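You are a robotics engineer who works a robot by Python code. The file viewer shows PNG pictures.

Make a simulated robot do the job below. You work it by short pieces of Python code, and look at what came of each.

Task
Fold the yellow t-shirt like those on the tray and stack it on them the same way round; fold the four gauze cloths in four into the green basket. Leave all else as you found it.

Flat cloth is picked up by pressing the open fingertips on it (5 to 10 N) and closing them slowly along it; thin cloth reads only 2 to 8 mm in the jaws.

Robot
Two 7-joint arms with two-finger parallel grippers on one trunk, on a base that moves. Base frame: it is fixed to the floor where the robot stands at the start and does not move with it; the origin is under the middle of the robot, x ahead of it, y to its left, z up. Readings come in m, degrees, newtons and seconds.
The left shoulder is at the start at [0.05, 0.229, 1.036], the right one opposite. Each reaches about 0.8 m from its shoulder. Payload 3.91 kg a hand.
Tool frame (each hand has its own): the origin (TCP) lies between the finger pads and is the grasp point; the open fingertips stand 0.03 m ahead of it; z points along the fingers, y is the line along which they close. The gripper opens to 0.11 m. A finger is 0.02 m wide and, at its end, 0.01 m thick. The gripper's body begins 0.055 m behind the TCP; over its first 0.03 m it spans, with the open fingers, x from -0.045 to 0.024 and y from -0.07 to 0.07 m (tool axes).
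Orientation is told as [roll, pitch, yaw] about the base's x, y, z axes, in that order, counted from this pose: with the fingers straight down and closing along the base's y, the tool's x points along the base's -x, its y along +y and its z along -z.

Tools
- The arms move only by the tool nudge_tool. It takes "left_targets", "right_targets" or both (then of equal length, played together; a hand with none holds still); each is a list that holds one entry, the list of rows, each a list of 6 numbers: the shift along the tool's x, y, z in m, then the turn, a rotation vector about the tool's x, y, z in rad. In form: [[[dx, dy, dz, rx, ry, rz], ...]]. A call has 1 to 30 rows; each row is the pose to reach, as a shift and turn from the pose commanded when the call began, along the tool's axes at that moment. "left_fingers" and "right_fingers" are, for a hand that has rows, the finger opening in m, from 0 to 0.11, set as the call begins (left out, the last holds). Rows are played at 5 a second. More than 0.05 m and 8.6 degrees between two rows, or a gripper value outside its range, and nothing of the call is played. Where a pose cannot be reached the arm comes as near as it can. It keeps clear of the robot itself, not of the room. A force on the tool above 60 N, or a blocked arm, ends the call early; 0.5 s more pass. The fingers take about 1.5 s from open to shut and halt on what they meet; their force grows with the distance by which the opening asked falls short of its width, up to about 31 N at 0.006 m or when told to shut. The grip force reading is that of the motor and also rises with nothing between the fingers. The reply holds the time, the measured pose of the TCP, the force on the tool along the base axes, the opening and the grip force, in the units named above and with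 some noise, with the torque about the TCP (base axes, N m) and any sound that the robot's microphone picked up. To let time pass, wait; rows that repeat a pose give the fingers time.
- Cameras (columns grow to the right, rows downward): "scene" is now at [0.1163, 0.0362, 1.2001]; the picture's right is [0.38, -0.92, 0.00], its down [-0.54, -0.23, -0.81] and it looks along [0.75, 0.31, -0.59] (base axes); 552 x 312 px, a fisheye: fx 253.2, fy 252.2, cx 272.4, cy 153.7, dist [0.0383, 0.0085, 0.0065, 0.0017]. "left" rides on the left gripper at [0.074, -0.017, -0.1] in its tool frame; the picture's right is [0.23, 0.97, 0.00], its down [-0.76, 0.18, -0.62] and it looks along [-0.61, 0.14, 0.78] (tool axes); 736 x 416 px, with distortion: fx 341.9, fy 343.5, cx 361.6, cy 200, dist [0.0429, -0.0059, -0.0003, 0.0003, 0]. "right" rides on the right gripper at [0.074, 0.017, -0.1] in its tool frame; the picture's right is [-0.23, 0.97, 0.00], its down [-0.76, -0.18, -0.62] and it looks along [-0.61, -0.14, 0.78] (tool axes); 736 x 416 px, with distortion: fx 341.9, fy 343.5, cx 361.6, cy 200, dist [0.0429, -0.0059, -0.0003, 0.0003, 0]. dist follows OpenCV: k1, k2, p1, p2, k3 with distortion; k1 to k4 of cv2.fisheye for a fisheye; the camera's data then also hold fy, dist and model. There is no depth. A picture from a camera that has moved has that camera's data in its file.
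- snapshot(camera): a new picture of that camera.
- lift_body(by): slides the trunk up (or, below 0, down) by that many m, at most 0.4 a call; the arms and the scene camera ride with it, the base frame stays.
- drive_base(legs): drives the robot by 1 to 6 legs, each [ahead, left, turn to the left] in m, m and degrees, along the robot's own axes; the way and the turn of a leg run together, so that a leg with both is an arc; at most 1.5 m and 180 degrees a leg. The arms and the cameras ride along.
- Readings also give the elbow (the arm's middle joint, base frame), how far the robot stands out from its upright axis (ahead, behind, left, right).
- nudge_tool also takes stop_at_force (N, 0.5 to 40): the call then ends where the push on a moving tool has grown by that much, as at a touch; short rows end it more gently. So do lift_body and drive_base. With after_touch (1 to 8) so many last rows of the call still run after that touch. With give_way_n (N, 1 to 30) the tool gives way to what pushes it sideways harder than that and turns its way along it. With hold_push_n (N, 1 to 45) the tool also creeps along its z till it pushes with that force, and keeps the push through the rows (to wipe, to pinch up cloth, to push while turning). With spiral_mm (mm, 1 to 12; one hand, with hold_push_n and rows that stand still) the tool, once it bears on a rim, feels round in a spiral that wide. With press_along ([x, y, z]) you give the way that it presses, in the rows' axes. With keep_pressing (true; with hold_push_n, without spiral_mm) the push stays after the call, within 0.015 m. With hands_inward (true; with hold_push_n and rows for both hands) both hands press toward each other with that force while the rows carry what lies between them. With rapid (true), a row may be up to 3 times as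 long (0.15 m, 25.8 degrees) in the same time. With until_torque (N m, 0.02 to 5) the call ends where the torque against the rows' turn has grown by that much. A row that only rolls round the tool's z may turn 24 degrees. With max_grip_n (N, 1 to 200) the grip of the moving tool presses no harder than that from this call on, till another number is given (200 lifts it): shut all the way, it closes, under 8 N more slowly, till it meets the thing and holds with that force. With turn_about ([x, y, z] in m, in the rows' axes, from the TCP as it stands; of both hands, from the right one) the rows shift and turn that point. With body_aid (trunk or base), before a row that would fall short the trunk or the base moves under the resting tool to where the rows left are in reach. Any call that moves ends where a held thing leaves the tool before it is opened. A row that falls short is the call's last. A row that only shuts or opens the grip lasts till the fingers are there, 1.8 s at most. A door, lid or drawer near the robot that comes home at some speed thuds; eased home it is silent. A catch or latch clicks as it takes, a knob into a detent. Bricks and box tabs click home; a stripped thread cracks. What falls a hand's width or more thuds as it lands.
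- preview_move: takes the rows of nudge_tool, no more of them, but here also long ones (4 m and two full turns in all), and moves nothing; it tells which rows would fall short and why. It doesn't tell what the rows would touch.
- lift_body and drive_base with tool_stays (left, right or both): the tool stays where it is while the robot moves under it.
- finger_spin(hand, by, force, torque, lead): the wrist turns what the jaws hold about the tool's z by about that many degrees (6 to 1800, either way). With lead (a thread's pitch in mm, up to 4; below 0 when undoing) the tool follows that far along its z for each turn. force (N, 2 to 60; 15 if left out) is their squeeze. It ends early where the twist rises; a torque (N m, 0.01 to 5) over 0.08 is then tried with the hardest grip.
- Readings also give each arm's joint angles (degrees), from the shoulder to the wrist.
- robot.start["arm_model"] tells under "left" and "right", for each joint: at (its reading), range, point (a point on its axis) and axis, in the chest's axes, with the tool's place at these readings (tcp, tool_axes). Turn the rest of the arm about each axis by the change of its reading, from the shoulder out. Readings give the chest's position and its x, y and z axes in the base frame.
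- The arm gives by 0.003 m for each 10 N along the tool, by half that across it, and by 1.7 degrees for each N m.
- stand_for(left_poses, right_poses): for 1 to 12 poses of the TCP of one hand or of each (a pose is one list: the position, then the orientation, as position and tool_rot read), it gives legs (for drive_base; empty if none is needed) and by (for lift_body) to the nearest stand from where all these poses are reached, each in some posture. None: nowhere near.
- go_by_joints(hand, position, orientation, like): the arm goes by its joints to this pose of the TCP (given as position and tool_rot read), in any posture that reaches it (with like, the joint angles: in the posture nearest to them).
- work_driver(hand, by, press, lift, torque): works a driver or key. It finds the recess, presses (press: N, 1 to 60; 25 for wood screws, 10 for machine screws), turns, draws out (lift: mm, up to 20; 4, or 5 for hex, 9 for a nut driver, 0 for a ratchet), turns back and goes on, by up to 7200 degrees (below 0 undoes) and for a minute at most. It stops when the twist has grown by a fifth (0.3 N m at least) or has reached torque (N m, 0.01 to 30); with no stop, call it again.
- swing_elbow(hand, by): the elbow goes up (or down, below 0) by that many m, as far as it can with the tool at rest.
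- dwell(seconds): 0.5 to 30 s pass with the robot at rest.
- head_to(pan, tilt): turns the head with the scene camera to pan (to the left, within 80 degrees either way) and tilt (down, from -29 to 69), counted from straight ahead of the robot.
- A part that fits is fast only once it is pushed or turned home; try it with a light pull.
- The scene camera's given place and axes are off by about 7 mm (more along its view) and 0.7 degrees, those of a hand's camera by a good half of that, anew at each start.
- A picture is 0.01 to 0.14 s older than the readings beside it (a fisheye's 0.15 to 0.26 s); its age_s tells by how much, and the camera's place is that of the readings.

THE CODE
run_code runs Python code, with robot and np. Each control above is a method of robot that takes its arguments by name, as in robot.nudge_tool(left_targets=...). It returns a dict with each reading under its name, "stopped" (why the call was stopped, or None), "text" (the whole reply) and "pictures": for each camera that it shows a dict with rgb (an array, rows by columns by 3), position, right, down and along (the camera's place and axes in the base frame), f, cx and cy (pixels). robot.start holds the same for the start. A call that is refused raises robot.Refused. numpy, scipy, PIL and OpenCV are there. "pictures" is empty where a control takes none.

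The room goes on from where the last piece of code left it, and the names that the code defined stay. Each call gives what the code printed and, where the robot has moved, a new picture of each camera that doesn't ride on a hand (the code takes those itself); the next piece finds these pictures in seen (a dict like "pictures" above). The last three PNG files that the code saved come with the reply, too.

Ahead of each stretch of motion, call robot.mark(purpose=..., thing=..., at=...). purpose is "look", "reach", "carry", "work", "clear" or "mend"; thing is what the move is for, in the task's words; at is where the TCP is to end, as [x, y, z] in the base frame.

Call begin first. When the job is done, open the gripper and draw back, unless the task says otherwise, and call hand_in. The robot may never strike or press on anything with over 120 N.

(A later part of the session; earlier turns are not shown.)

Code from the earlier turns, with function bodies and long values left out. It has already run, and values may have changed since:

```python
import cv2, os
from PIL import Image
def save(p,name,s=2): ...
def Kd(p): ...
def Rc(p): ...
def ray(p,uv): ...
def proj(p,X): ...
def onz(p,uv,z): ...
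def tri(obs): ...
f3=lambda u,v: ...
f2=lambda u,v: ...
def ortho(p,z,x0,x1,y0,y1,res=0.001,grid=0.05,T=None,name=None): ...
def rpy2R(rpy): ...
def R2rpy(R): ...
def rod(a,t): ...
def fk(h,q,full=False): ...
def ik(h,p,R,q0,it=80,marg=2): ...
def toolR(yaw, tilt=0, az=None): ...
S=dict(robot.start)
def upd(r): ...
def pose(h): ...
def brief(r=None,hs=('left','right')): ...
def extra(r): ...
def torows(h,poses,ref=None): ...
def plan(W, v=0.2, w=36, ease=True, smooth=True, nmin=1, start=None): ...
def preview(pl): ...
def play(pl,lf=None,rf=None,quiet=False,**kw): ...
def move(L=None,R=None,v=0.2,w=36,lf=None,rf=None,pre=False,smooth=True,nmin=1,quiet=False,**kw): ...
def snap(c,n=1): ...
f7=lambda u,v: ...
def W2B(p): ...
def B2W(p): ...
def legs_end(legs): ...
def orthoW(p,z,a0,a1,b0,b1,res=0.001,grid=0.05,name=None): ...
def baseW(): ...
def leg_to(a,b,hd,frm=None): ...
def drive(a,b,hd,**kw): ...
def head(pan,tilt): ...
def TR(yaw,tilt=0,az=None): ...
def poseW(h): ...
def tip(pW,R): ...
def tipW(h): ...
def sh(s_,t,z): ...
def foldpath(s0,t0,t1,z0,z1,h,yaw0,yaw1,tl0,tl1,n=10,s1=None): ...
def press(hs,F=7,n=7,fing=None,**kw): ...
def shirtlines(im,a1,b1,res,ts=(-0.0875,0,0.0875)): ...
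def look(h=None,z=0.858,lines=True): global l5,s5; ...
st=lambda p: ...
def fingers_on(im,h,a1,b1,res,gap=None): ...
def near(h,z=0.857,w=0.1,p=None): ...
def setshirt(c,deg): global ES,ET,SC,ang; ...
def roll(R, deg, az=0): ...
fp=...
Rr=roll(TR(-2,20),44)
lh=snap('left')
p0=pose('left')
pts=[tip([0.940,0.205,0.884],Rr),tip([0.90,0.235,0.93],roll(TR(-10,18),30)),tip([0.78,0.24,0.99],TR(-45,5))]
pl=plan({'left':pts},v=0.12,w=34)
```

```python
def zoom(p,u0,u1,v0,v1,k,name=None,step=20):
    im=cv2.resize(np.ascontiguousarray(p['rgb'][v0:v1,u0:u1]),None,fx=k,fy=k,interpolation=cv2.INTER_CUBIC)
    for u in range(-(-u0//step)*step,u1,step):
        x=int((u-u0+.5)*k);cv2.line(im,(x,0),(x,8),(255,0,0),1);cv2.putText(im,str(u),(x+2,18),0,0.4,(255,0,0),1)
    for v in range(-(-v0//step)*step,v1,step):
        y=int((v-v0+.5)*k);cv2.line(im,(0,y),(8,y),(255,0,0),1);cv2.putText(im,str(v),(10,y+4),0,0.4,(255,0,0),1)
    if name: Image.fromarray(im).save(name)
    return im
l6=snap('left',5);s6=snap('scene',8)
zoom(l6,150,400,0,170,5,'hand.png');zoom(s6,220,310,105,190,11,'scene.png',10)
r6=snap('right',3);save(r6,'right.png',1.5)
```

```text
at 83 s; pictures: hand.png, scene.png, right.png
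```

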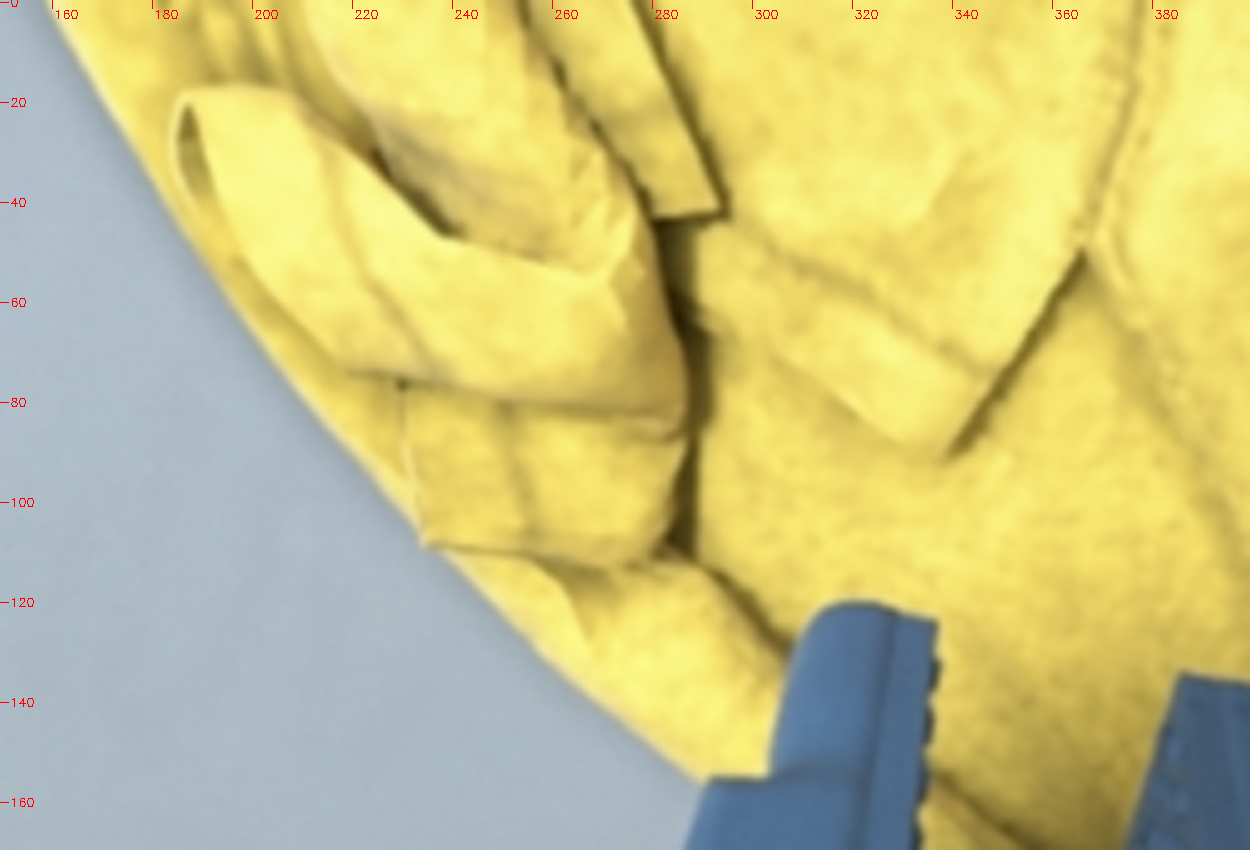

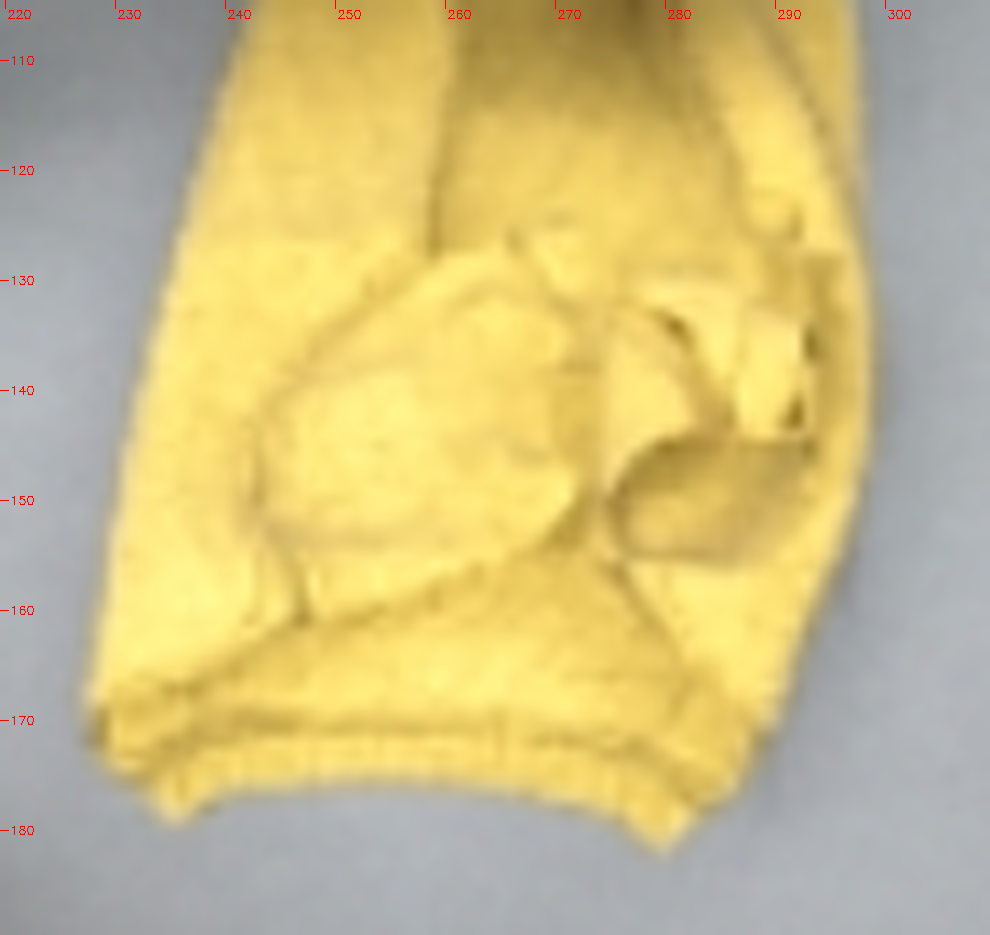

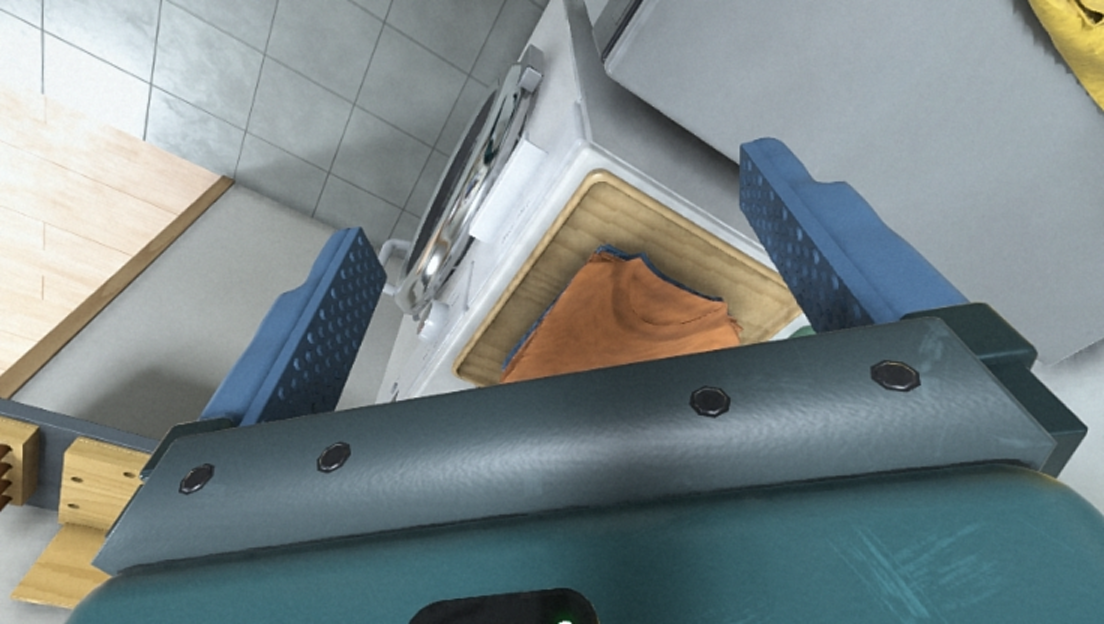

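```python
def triW(obs):
    X,e=tri(obs);return B2W(X),e
print(triW([(l6,(186,20)),(s6,(292,143))]))
print(triW([(l6,(217,73)),(s6,(293,135))]))
print(triW([(l6,(233,108)),(s6,(293,128))]))
print(triW([(l6,(270,55)),(s6,(279,132))]))
print(triW([(l6,(339,90)),(s6,(266,126))]))
print(triW([(l6,(367,50)),(s6,(259,127))]))
def epi(p1,uv,p2,zs):
    for z in zs:
        X=onz(p1,[uv],z)[0];print('   z',z,B2W(X).round(3),proj(p2,X).round(1))
epi(l6,(186,20),s6,[0.86,0.87,0.88,0.89]);epi(l6,(233,108),s6,[0.86,0.87,0.88,0.89])
```

```text
(array([0.7064, 0.1569, 0.8845]), [0.0004, 0.0004])
(array([0.7372, 0.1508, 0.8852]), [0.0023, 0.0023])
(array([0.7576, 0.1485, 0.8933]), [0.0047, 0.0047])
(array([0.7479, 0.1871, 0.8838]), [0.0003, 0.0003])
(array([0.7916, 0.2152, 0.8724]), [0.0074, 0.0074])
(array([0.7825, 0.24  , 0.8709]), [0.0002, 0.0002])
   z 0.86 [0.706 0.143 0.86 ] [[296.8 150.3]]
   z 0.87 [0.706 0.149 0.87 ] [[294.7 147.5]]
   z 0.88 [0.706 0.155 0.88 ] [[292.6 144.5]]
   z 0.89 [0.706 0.161 0.89 ] [[290.5 141.5]]
   z 0.86 [0.768 0.121 0.86 ] [[303.5 133.8]]
   z 0.87 [0.766 0.128 0.87 ] [[301.4 131.6]]
   z 0.88 [0.763 0.135 0.88 ] [[299.3 129.3]]
   z 0.89 [0.761 0.141 0.89 ] [[297.  126.9]]
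at 83 s; pictures: none, as the robot has not moved
```

```python
Rg=TR(-13,0);g=np.array([0.726,0.161,0.874])
robot.mark(purpose='mend',thing='yellow t-shirt, right sleeve',at=list(map(float,tip(g,Rg)[0])))
move(L=[tip(g+[0.004,0.006,0.055],TR(-20,2)),tip(g+[0,0,0.026],Rg)],v=0.14,lf=0.04)
l5=snap('left',2);save(l5,'hand.png',1.5)
Image.fromarray(near('left',z=0.88,p=l5)).save('o.png')
```

```text
> left joints allow a turn about the tool's z of: [230.0, -100.0]
  left [0.6593, 0.3404, 0.9299] [0.1, 0.3, 1.8] F [-0.1, 0.3, 0.1] gap 0.0403 0.1 q [68.8, 66.2, -69.8, 101.4, 82.2, -92.5, 65.3]
  t 85.2 base [0.093, 0.2526, -30.1] chest [0.096, 0.2549, 1.1556]
at 85 s; pictures: scene, hand.png, o.png
```

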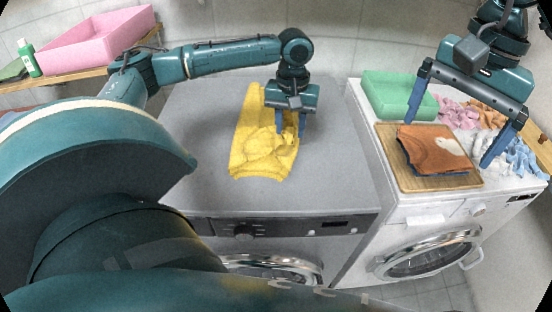

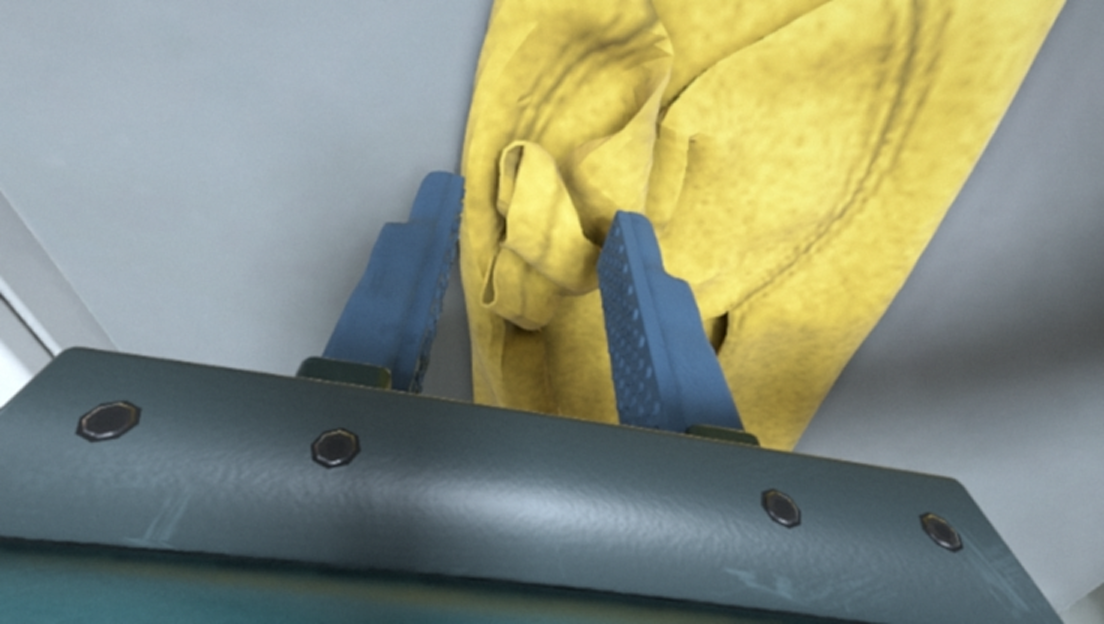

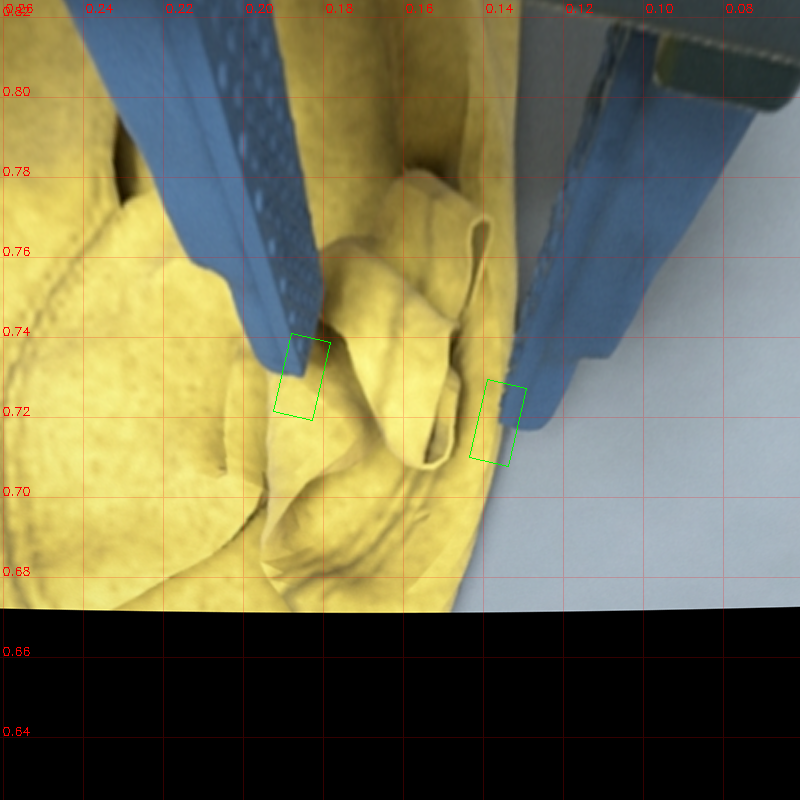

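```python
g=np.array([0.729,0.160,0.872])
move(L=[tip(g,Rg)],v=0.06,quiet=True)
def grip(hs,val=0.0,n=1,**kw):
    hs=[hs] if isinstance(hs,str) else hs
    args={h+'_targets':[[[0.]*6]*n] for h in hs}
    for h in hs: args[h+'_fingers']=val
    r=upd(robot.nudge_tool(**args,**kw))
    if r['stopped']:print('STOPPED',r['stopped'])
    for h in hs: print(' ',h,'tip',tipW(h),'F',S[h+'_wrist_force'],'gap',S[h+'_finger_gap'],S[h+'_gripper_force'],'t',S['t'])
grip('left',0.0,1,max_grip_n=200)
if S['left_finger_gap']>0.002:
    fp=[tip([0.728,0.175,0.897],roll(TR(-10,0),12)),tip([0.726,0.21,0.903],roll(TR(-2,0),28)),tip([0.724,0.238,0.886],roll(TR(6,0),40))]
    robot.mark(purpose='work',thing='yellow t-shirt, lay right sleeve flat',at=list(map(float,fp[-1][0])))
    move(L=fp,v=0.07,w=30)
look('left')
```

```text
> left joints allow a turn about the tool's z of: [230.0, -110.0]
  left tip [0.7297 0.1598 0.872 ] F [-0.1, 0.5, 0.3] gap 0.0035 8.0 t 91.4
  > left joints allow a turn about the tool's z of: [210.0, -140.0]
  left [0.6337, 0.4336, 0.9094] [-39.8, 3.5, 19.4] F [0.0, 0.1, 0.1] gap 0.0035 8.0 q [55.8, 101.2, -80.4, 110.0, 125.3, -36.9, 35.7]
  t 93.9 base [0.093, 0.2527, -30.1] chest [0.0961, 0.2548, 1.1559]
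tip [0.7236 0.2381 0.8864]
at 94 s; pictures: scene, scene.png, hand.png, o.png
```

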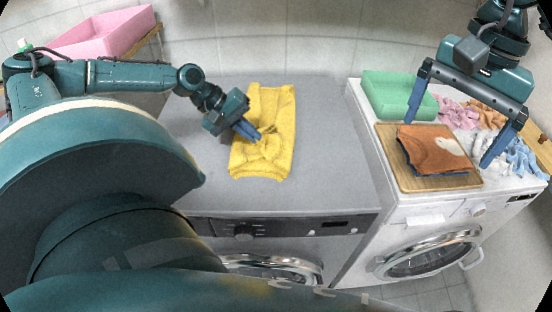

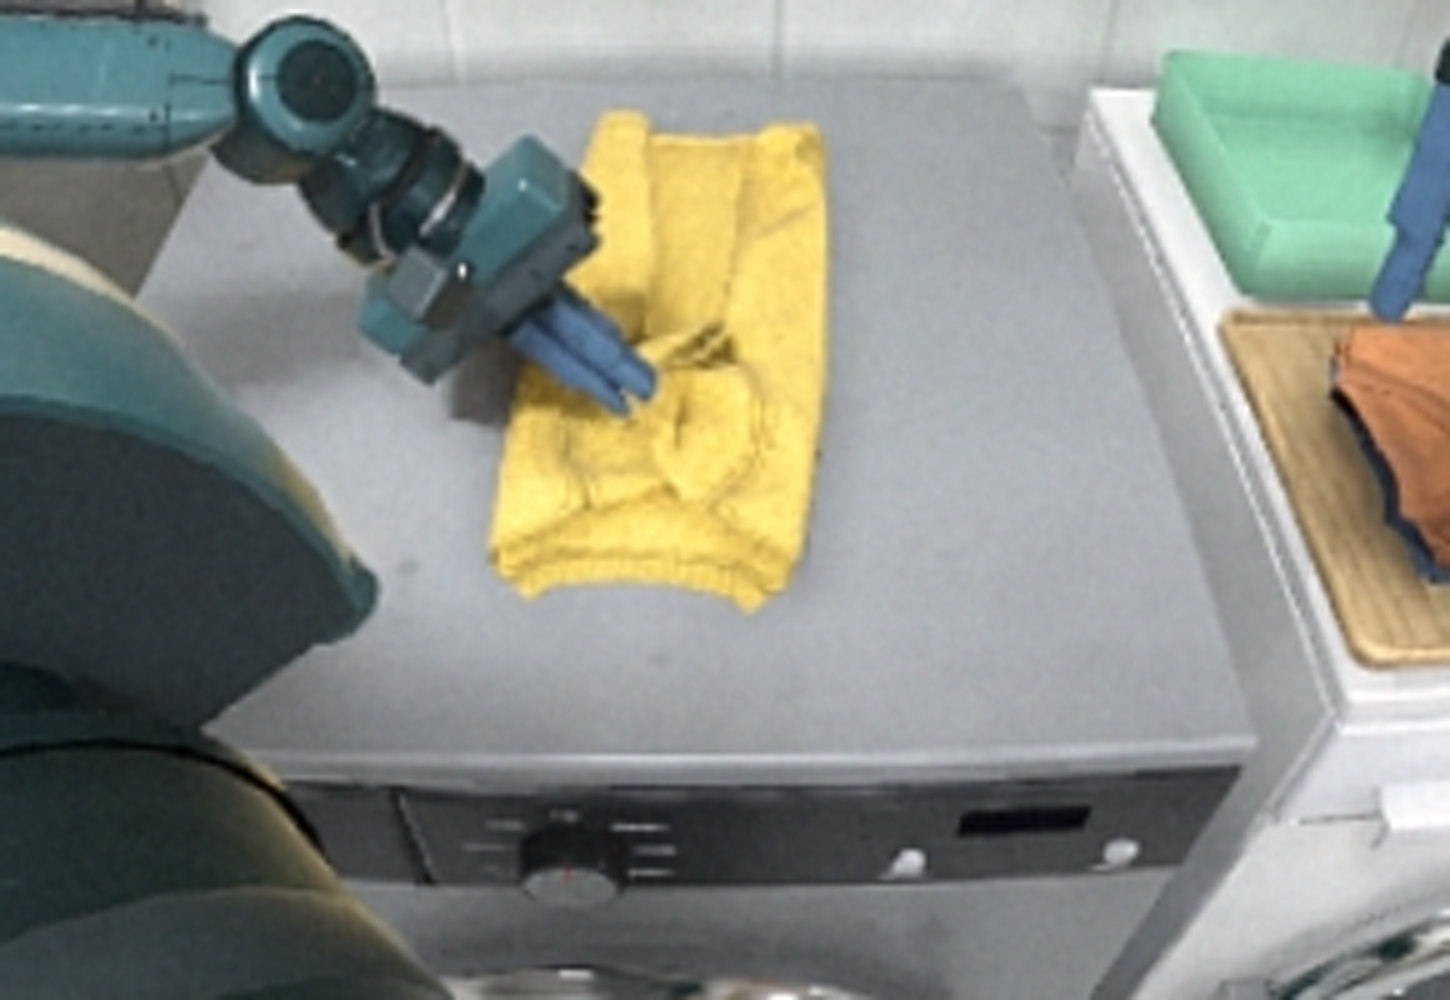

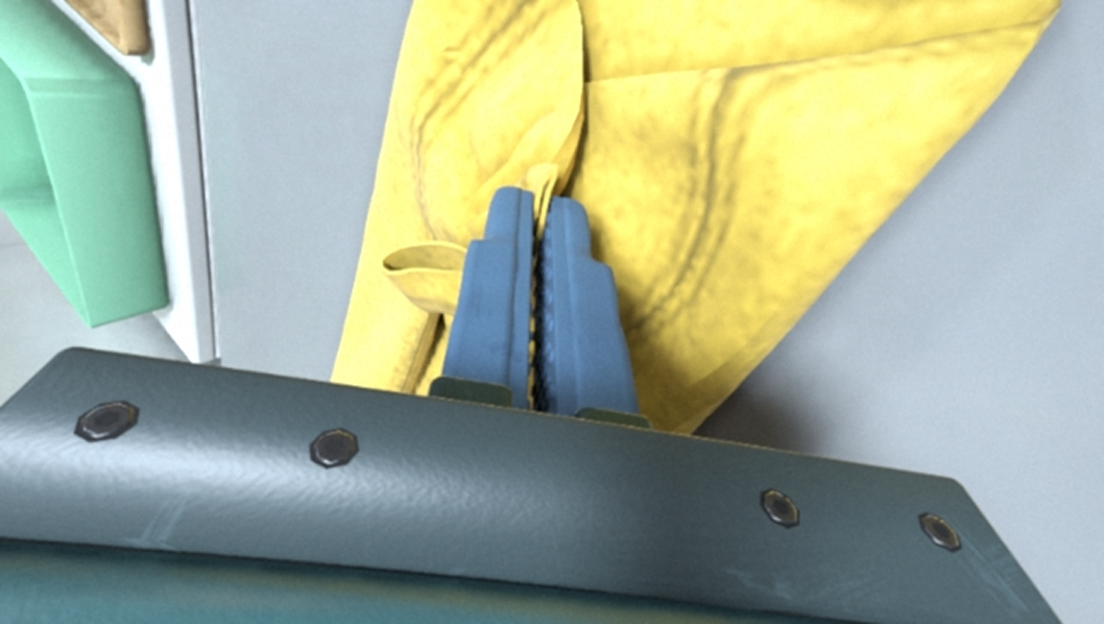

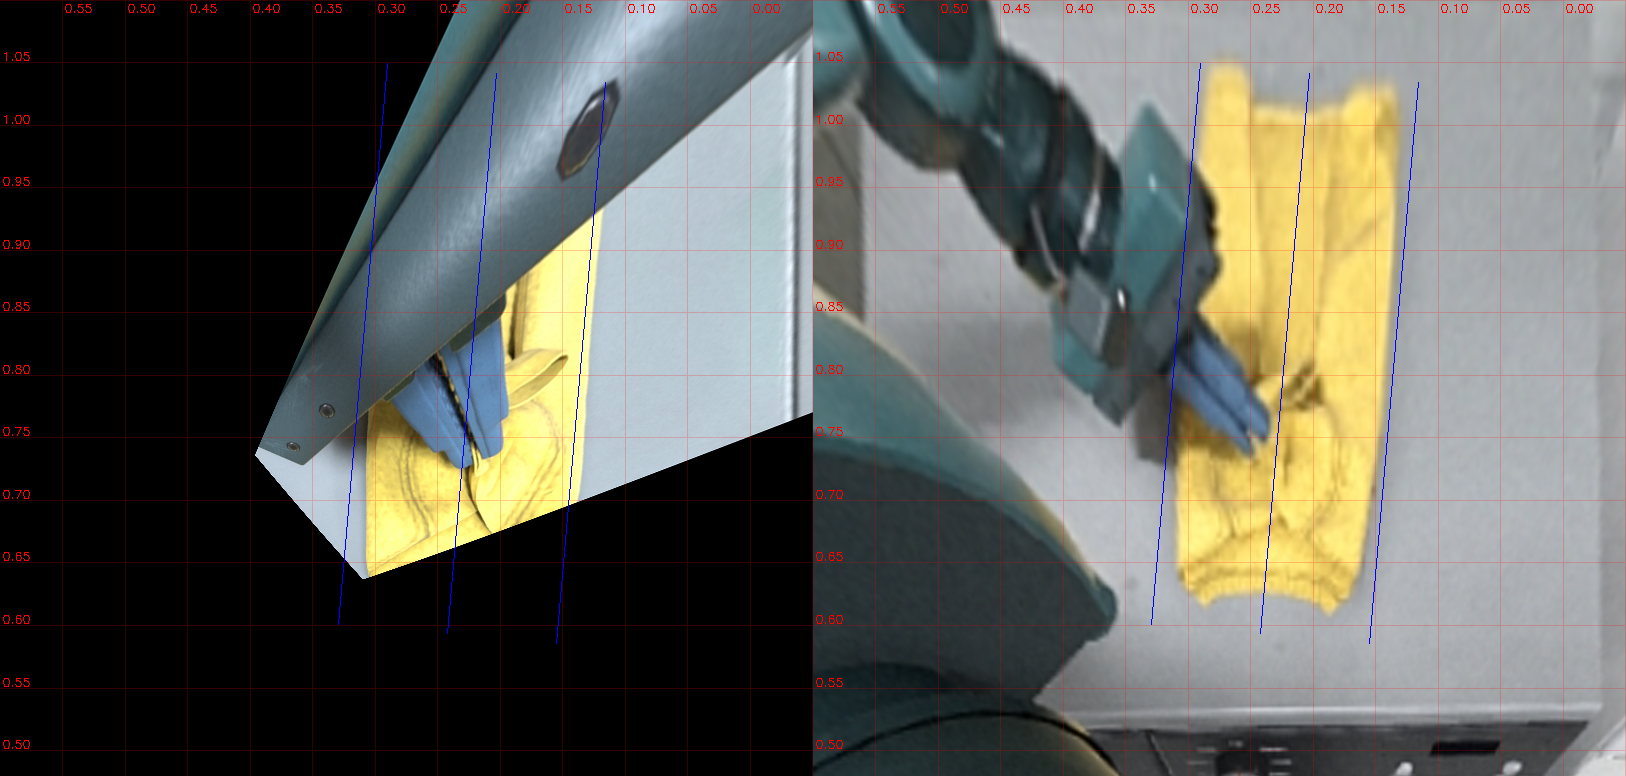

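```python
def C2B(p,R=None):
    x,y,h=S['robot x, y, heading'];Rz=rod(np.array([0,0,1.]),np.radians(h))
    q=Rz@np.array(p,float)+np.array([x,y,0]);return (q,Rz@R) if R is not None else q
p0=pose('left');Rr=roll(TR(6,0),40)
pts=[tip([0.730,0.268,0.896],Rr),tip([0.70,0.30,0.94],roll(TR(-30,5),28)),tip([0.635,0.325,0.96],TR(-94,30))]
pl=plan({'left':pts},v=0.12,w=38);pl['left']=[p0,p0]+pl['left']
Rt=C2B([0.44,-0.13,1.0],toolR(90,30))
pr=plan({'right':[Rt]},nmin=len(pl['left']),w=40)
print(len(pl['left']),len(pr['right']))
n=max(len(pl['left']),len(pr['right']));pl['left']+=pl['left'][-1:]*(n-len(pl['left']));pl['right']=pr['right']
r=preview(pl)
if 'every row' in r['text']:
    robot.mark(purpose='reach',thing='yellow t-shirt, shoulders',at=list(map(float,pts[-1][0])))
    play(pl,lf=0.03,rf=0.03)
    look('left')
```

```text
18 18
preview 18 rows: right hand would fall short: row 13, 14, 15, 16, 17, 18 (row 13: joint 7 at its end (1 is at the shoulder); short by 0.005 m and 3.0 degrees; another posture of the arm reaches the last pose; with body_aid the robot looks for a place from which the rows are in reach)
at 94 s; pictures: scene
```

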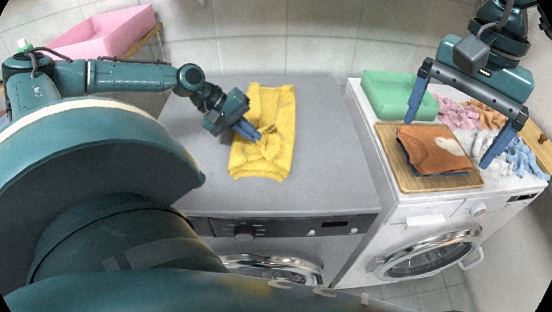

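```python
pl=plan({'left':pts},v=0.12,w=38);pl['left']=[p0,p0]+pl['left']
Rt=C2B([0.44,-0.13,1.0],toolR(-90,-30))
pr=plan({'right':[Rt]},nmin=len(pl['left']),w=40)
n=max(len(pl['left']),len(pr['right']));pl['left']+=pl['left'][-1:]*(n-len(pl['left']));pl['right']=pr['right']
r=preview(pl)
if 'every row' in r['text']:
    robot.mark(purpose='reach',thing='yellow t-shirt, shoulders',at=list(map(float,pts[-1][0])))
    play(pl,lf=0.03,rf=0.03)
    look('left')
```

```text
preview 18 rows: every row is in reach
  > left joints allow a turn about the tool's z of: [120.0, -260.0]
  > right joints allow a turn about the tool's z of: [230.0, -130.0]
  left [0.5285, 0.4907, 0.9864] [-0.2, -29.8, -79.2] F [0.0, 0.1, -0.1] gap 0.0304 0.1 q [73.6, 124.2, -81.9, 128.5, 117.7, -60.2, -53.0]
  right [0.4082, -0.0801, 1.0001] [0.0, 30.2, -119.8] F [-0.3, 0.0, -0.7] gap 0.0296 0.1 q [93.3, 53.3, -92.3, 108.7, -69.7, 65.2, -38.8]
  t 98.0 base [0.093, 0.2527, -30.1] chest [0.0961, 0.2548, 1.1546]
tip [0.6352 0.3246 0.9604]
at 98 s; pictures: scene, scene.png, hand.png, o.png
```

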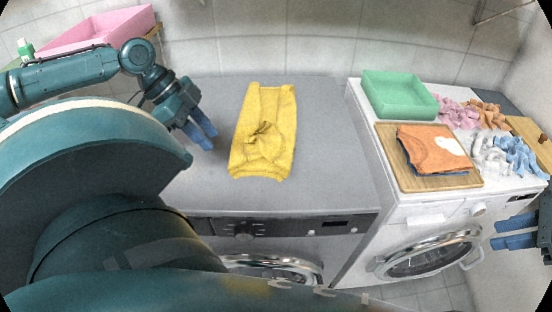

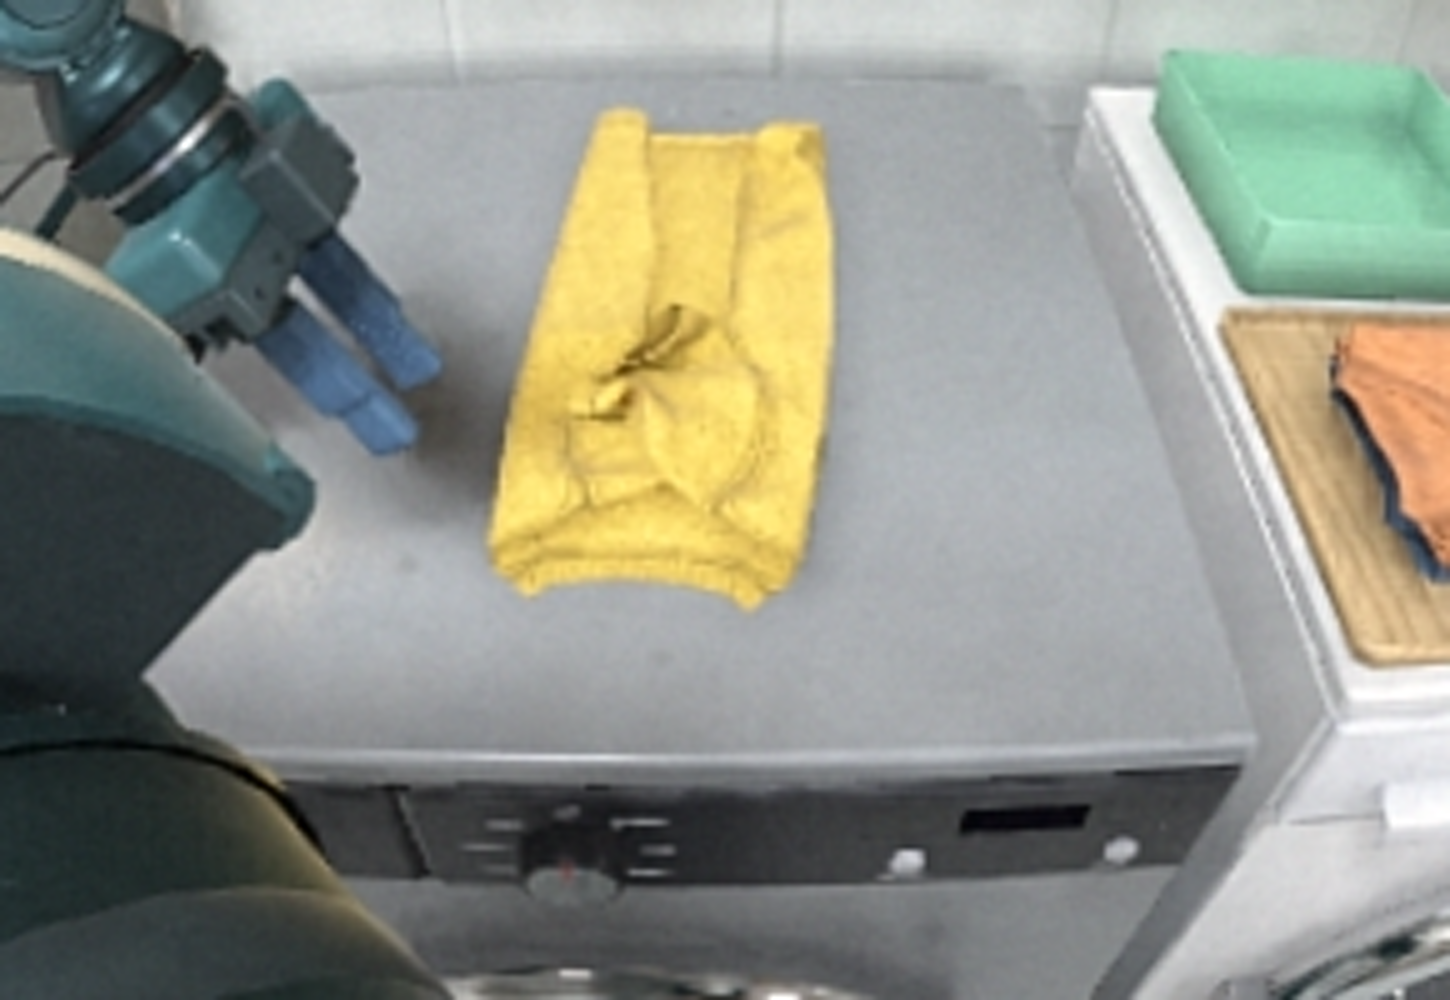

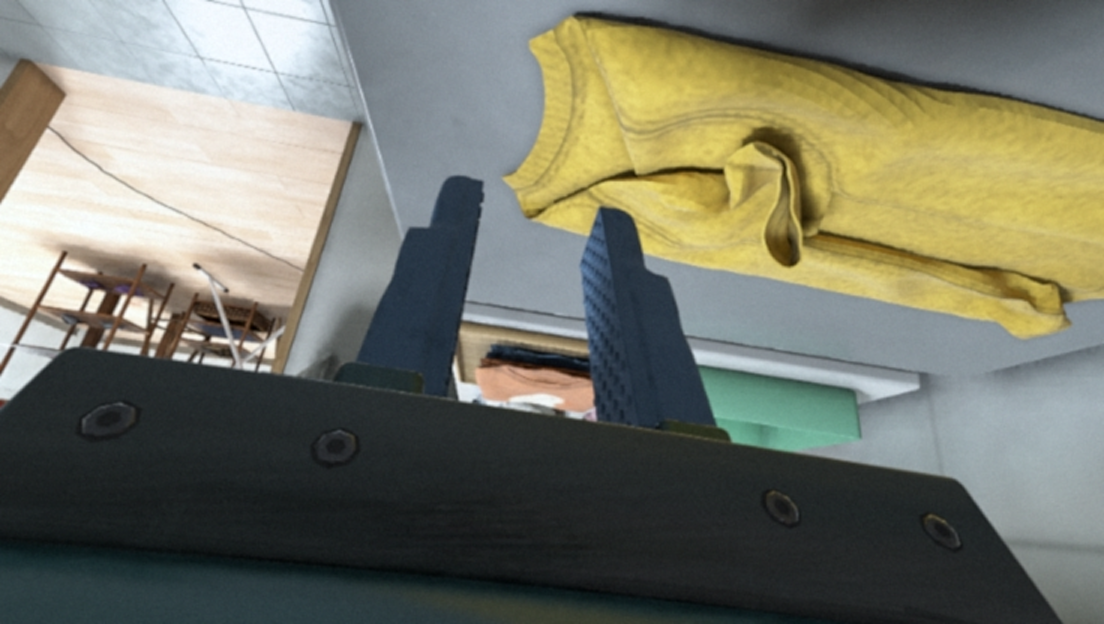

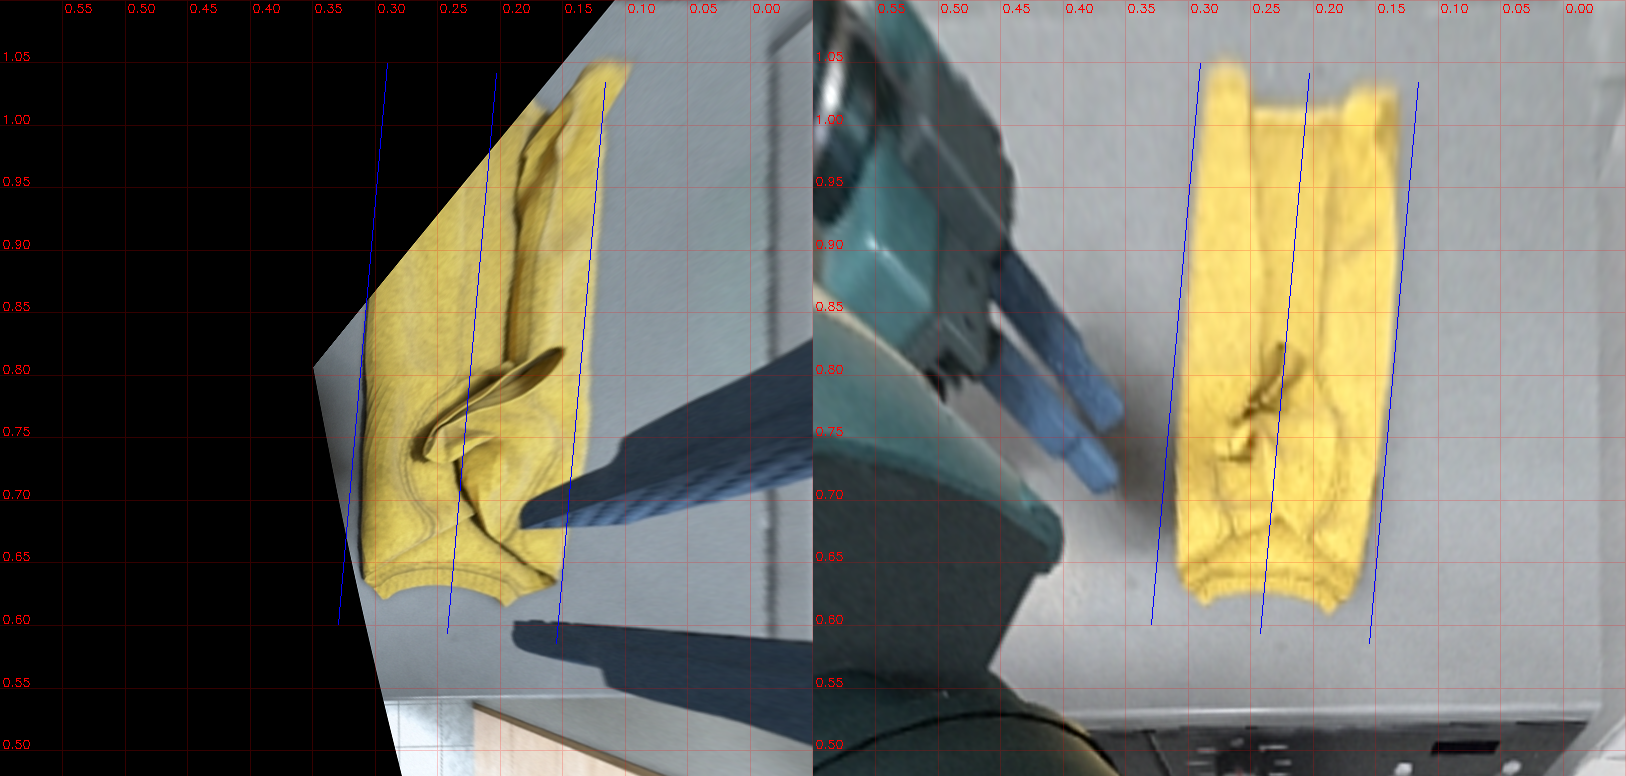

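```python
robot.mark(purpose='reach',thing='yellow t-shirt, shoulders',at=list(S['left_position']))
drive(0.165,0.268,-4,tool_stays='left')
head(0,44)
look('right')
r6=l5;l6=snap('left',2)
```

```text
left [0.5298, 0.4879, 0.9865] [-0.5, -29.9, -79.0] F [-0.3, 0.1, -0.1] gap 0.0304 0.1 q [77.0, 44.4, -73.7, 102.2, 99.5, -74.2, -34.8]
  right [0.549, 0.2511, 1.0003] [0.1, 30.2, -79.7] F [-0.1, -0.1, -0.9] gap 0.0296 0.1 q [94.5, 53.3, -94.0, 108.9, -69.4, 64.2, -38.5]
  t 104.3 base [0.0961, 0.3048, 10.6] chest [0.0944, 0.3025, 1.1555]
  leg [-0.01   0.049 40.9  ] took 6.3 baseW [ 0.171  0.27  -4.2  ] [0.52, 0.3, 0.5, 0.53]
tip [0.5961 0.1175 0.9744]
at 106 s; pictures: scene, scene.png, hand.png, o.png
```

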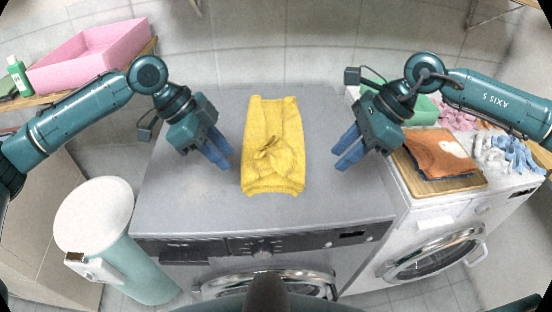

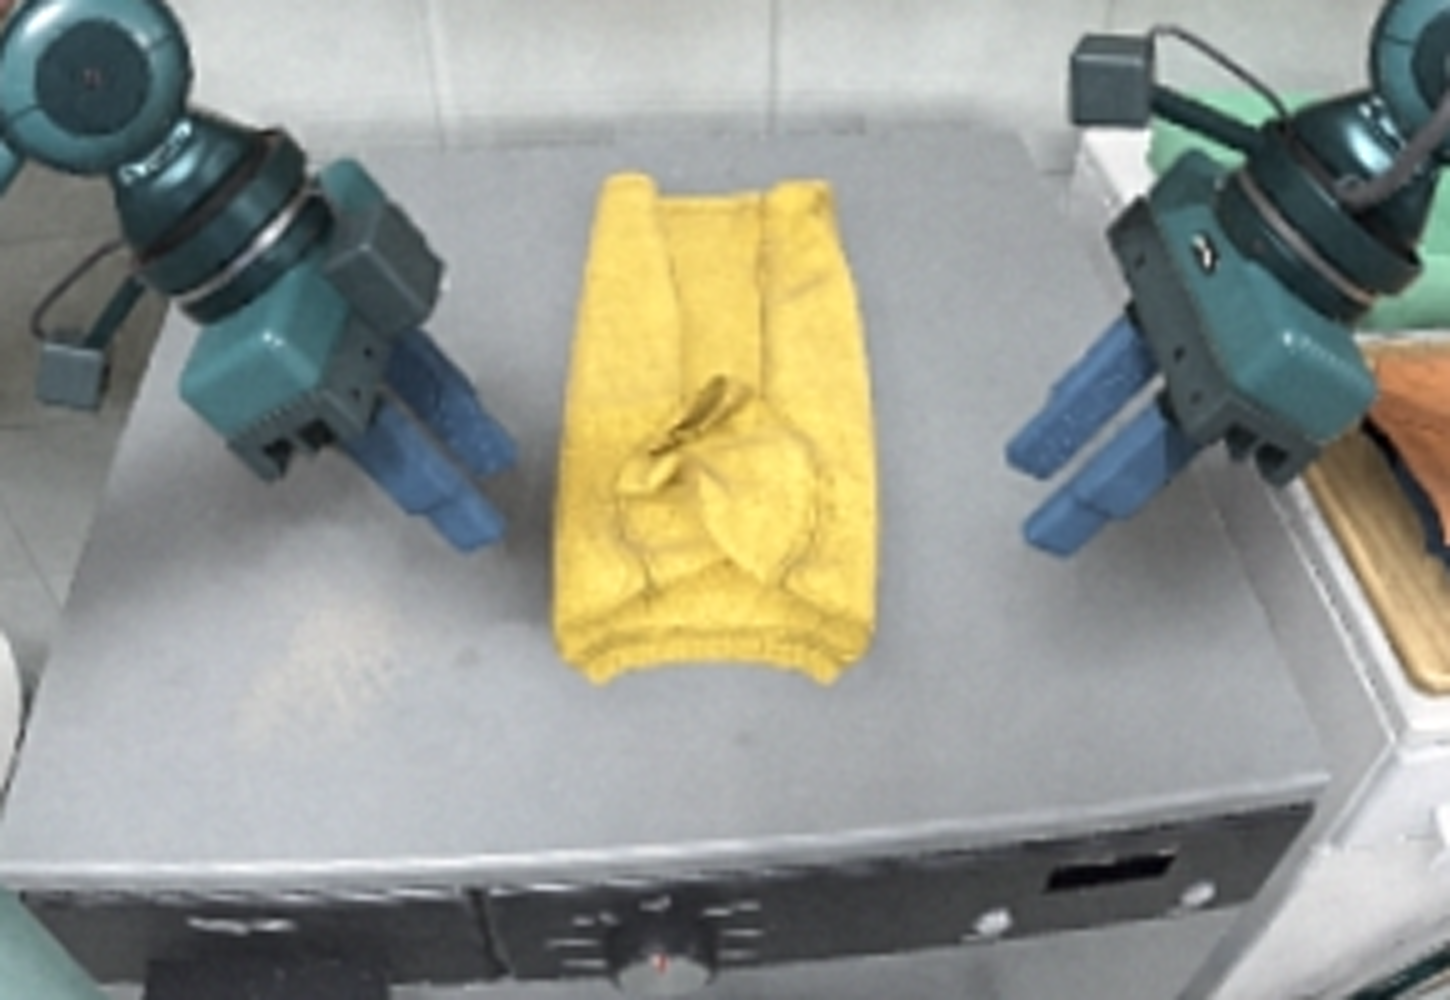

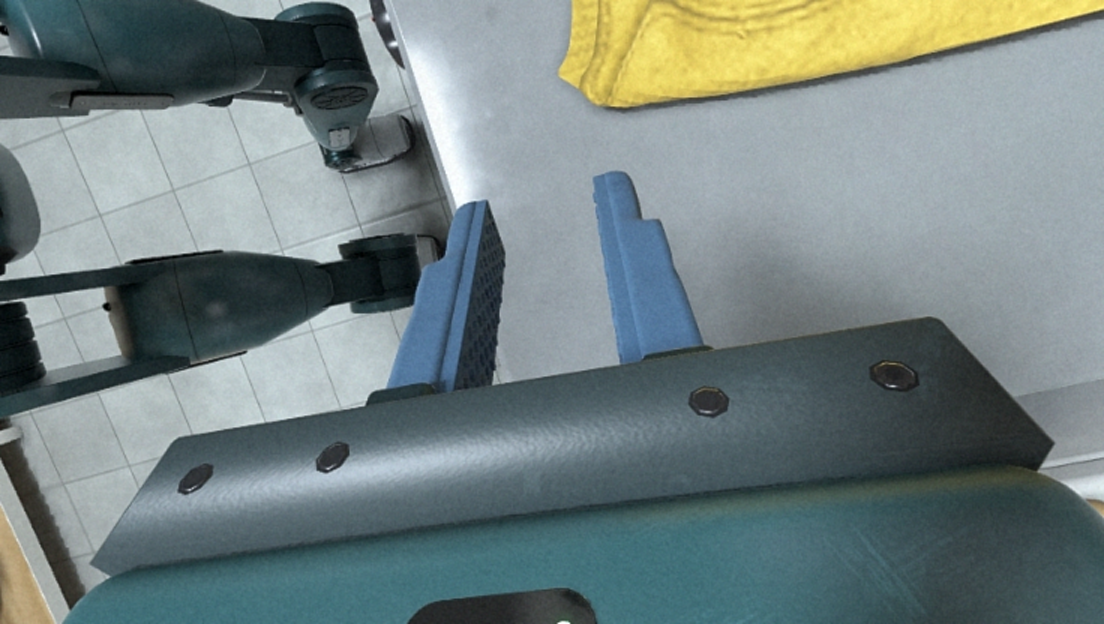

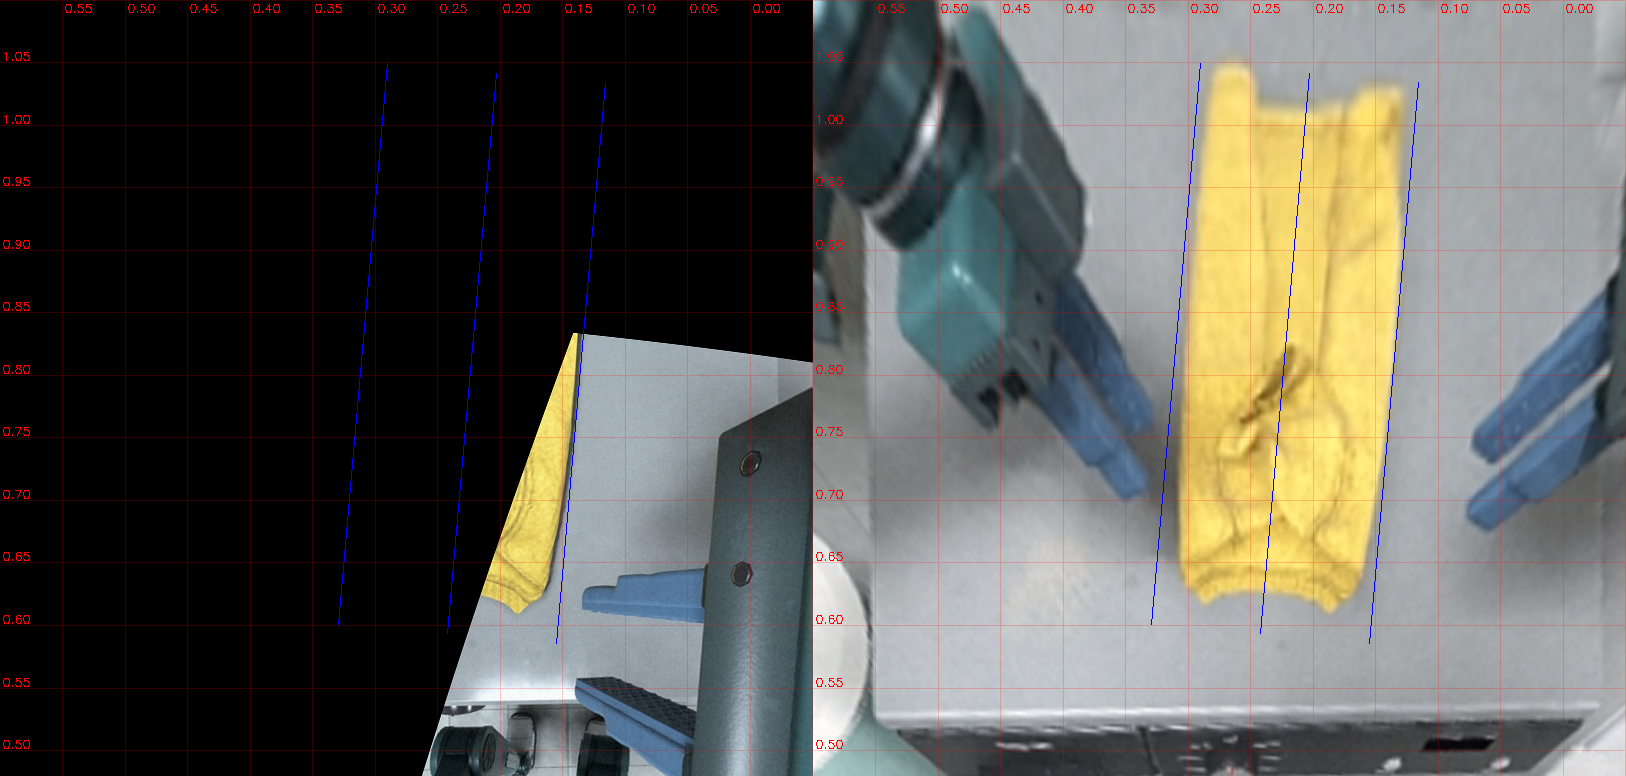

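```python
setshirt([0.614,0.237],-4.3)
def pitch(R,deg,az=0):
    # lean the fingers toward azimuth az (machine frame) by deg
    a=W2B([np.sin(np.radians(az)),-np.cos(np.radians(az)),0]);return rod(a,np.radians(deg))@R
RL=TR(-94.3,28);RR=TR(-94.3,-28)
def both(s_,z,pit=0,t=0.05,dt=0):
    return tip(sh(s_,t+dt,z),pitch(RL,pit,-4.3)),tip(sh(s_,-t+dt,z),pitch(RR,pit,-4.3))
def mv2(lst,**kw): return move(L=[a for a,b in lst],R=[b for a,b in lst],**kw)
g=both(0.029,0.875)
ph1=[both(-0.02,0.875),both(-0.10,0.915),both(-0.15,0.97)]
ph2=[both(-0.10,1.005,-5),both(-0.02,1.005,-12),both(0.06,0.955,-20),both(0.10,0.895,-25)]
mv2([g]+ph1+ph2,pre=True)
robot.mark(purpose='reach',thing='yellow t-shirt, shoulders',at=list(map(float,g[0][0])))
mv2([both(0.027,0.905,t=0.056),g],v=0.12,lf=0.035,rf=0.035)
def near2(z=0.858,w=0.08):
    global l5,r5
    l5=snap('left',1);r5=snap('right',1)
    Image.fromarray(np.hstack([l5['rgb'],r5['rgb']])).save('hands.png')
    Image.fromarray(np.hstack([near('left',z,w,l5),near('right',z,w,r5)])).save('o.png')
near2()
```

```text
preview 18 rows: every row is in reach
  > left joints allow a turn about the tool's z of: [130.0, -200.0]
  > right joints allow a turn about the tool's z of: [240.0, -130.0]
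  left [0.5507, 0.4544, 0.901] [-0.2, -28.0, -79.2] F [-0.2, 0.0, 0.0] gap 0.0354 0.2 q [70.1, 36.2, -78.5, 95.0, 90.2, -67.7, -35.8]
  right [0.5731, 0.3282, 0.9009] [-0.1, 28.1, -79.5] F [0.2, -0.4, -0.6] gap 0.0345 0.1 q [84.6, 36.2, -98.3, 95.1, -78.7, 55.4, -36.8]
  t 107.6 base [0.0961, 0.3048, 10.6] chest [0.0945, 0.3024, 1.1555]
at 108 s; pictures: scene, hands.png, o.png
```

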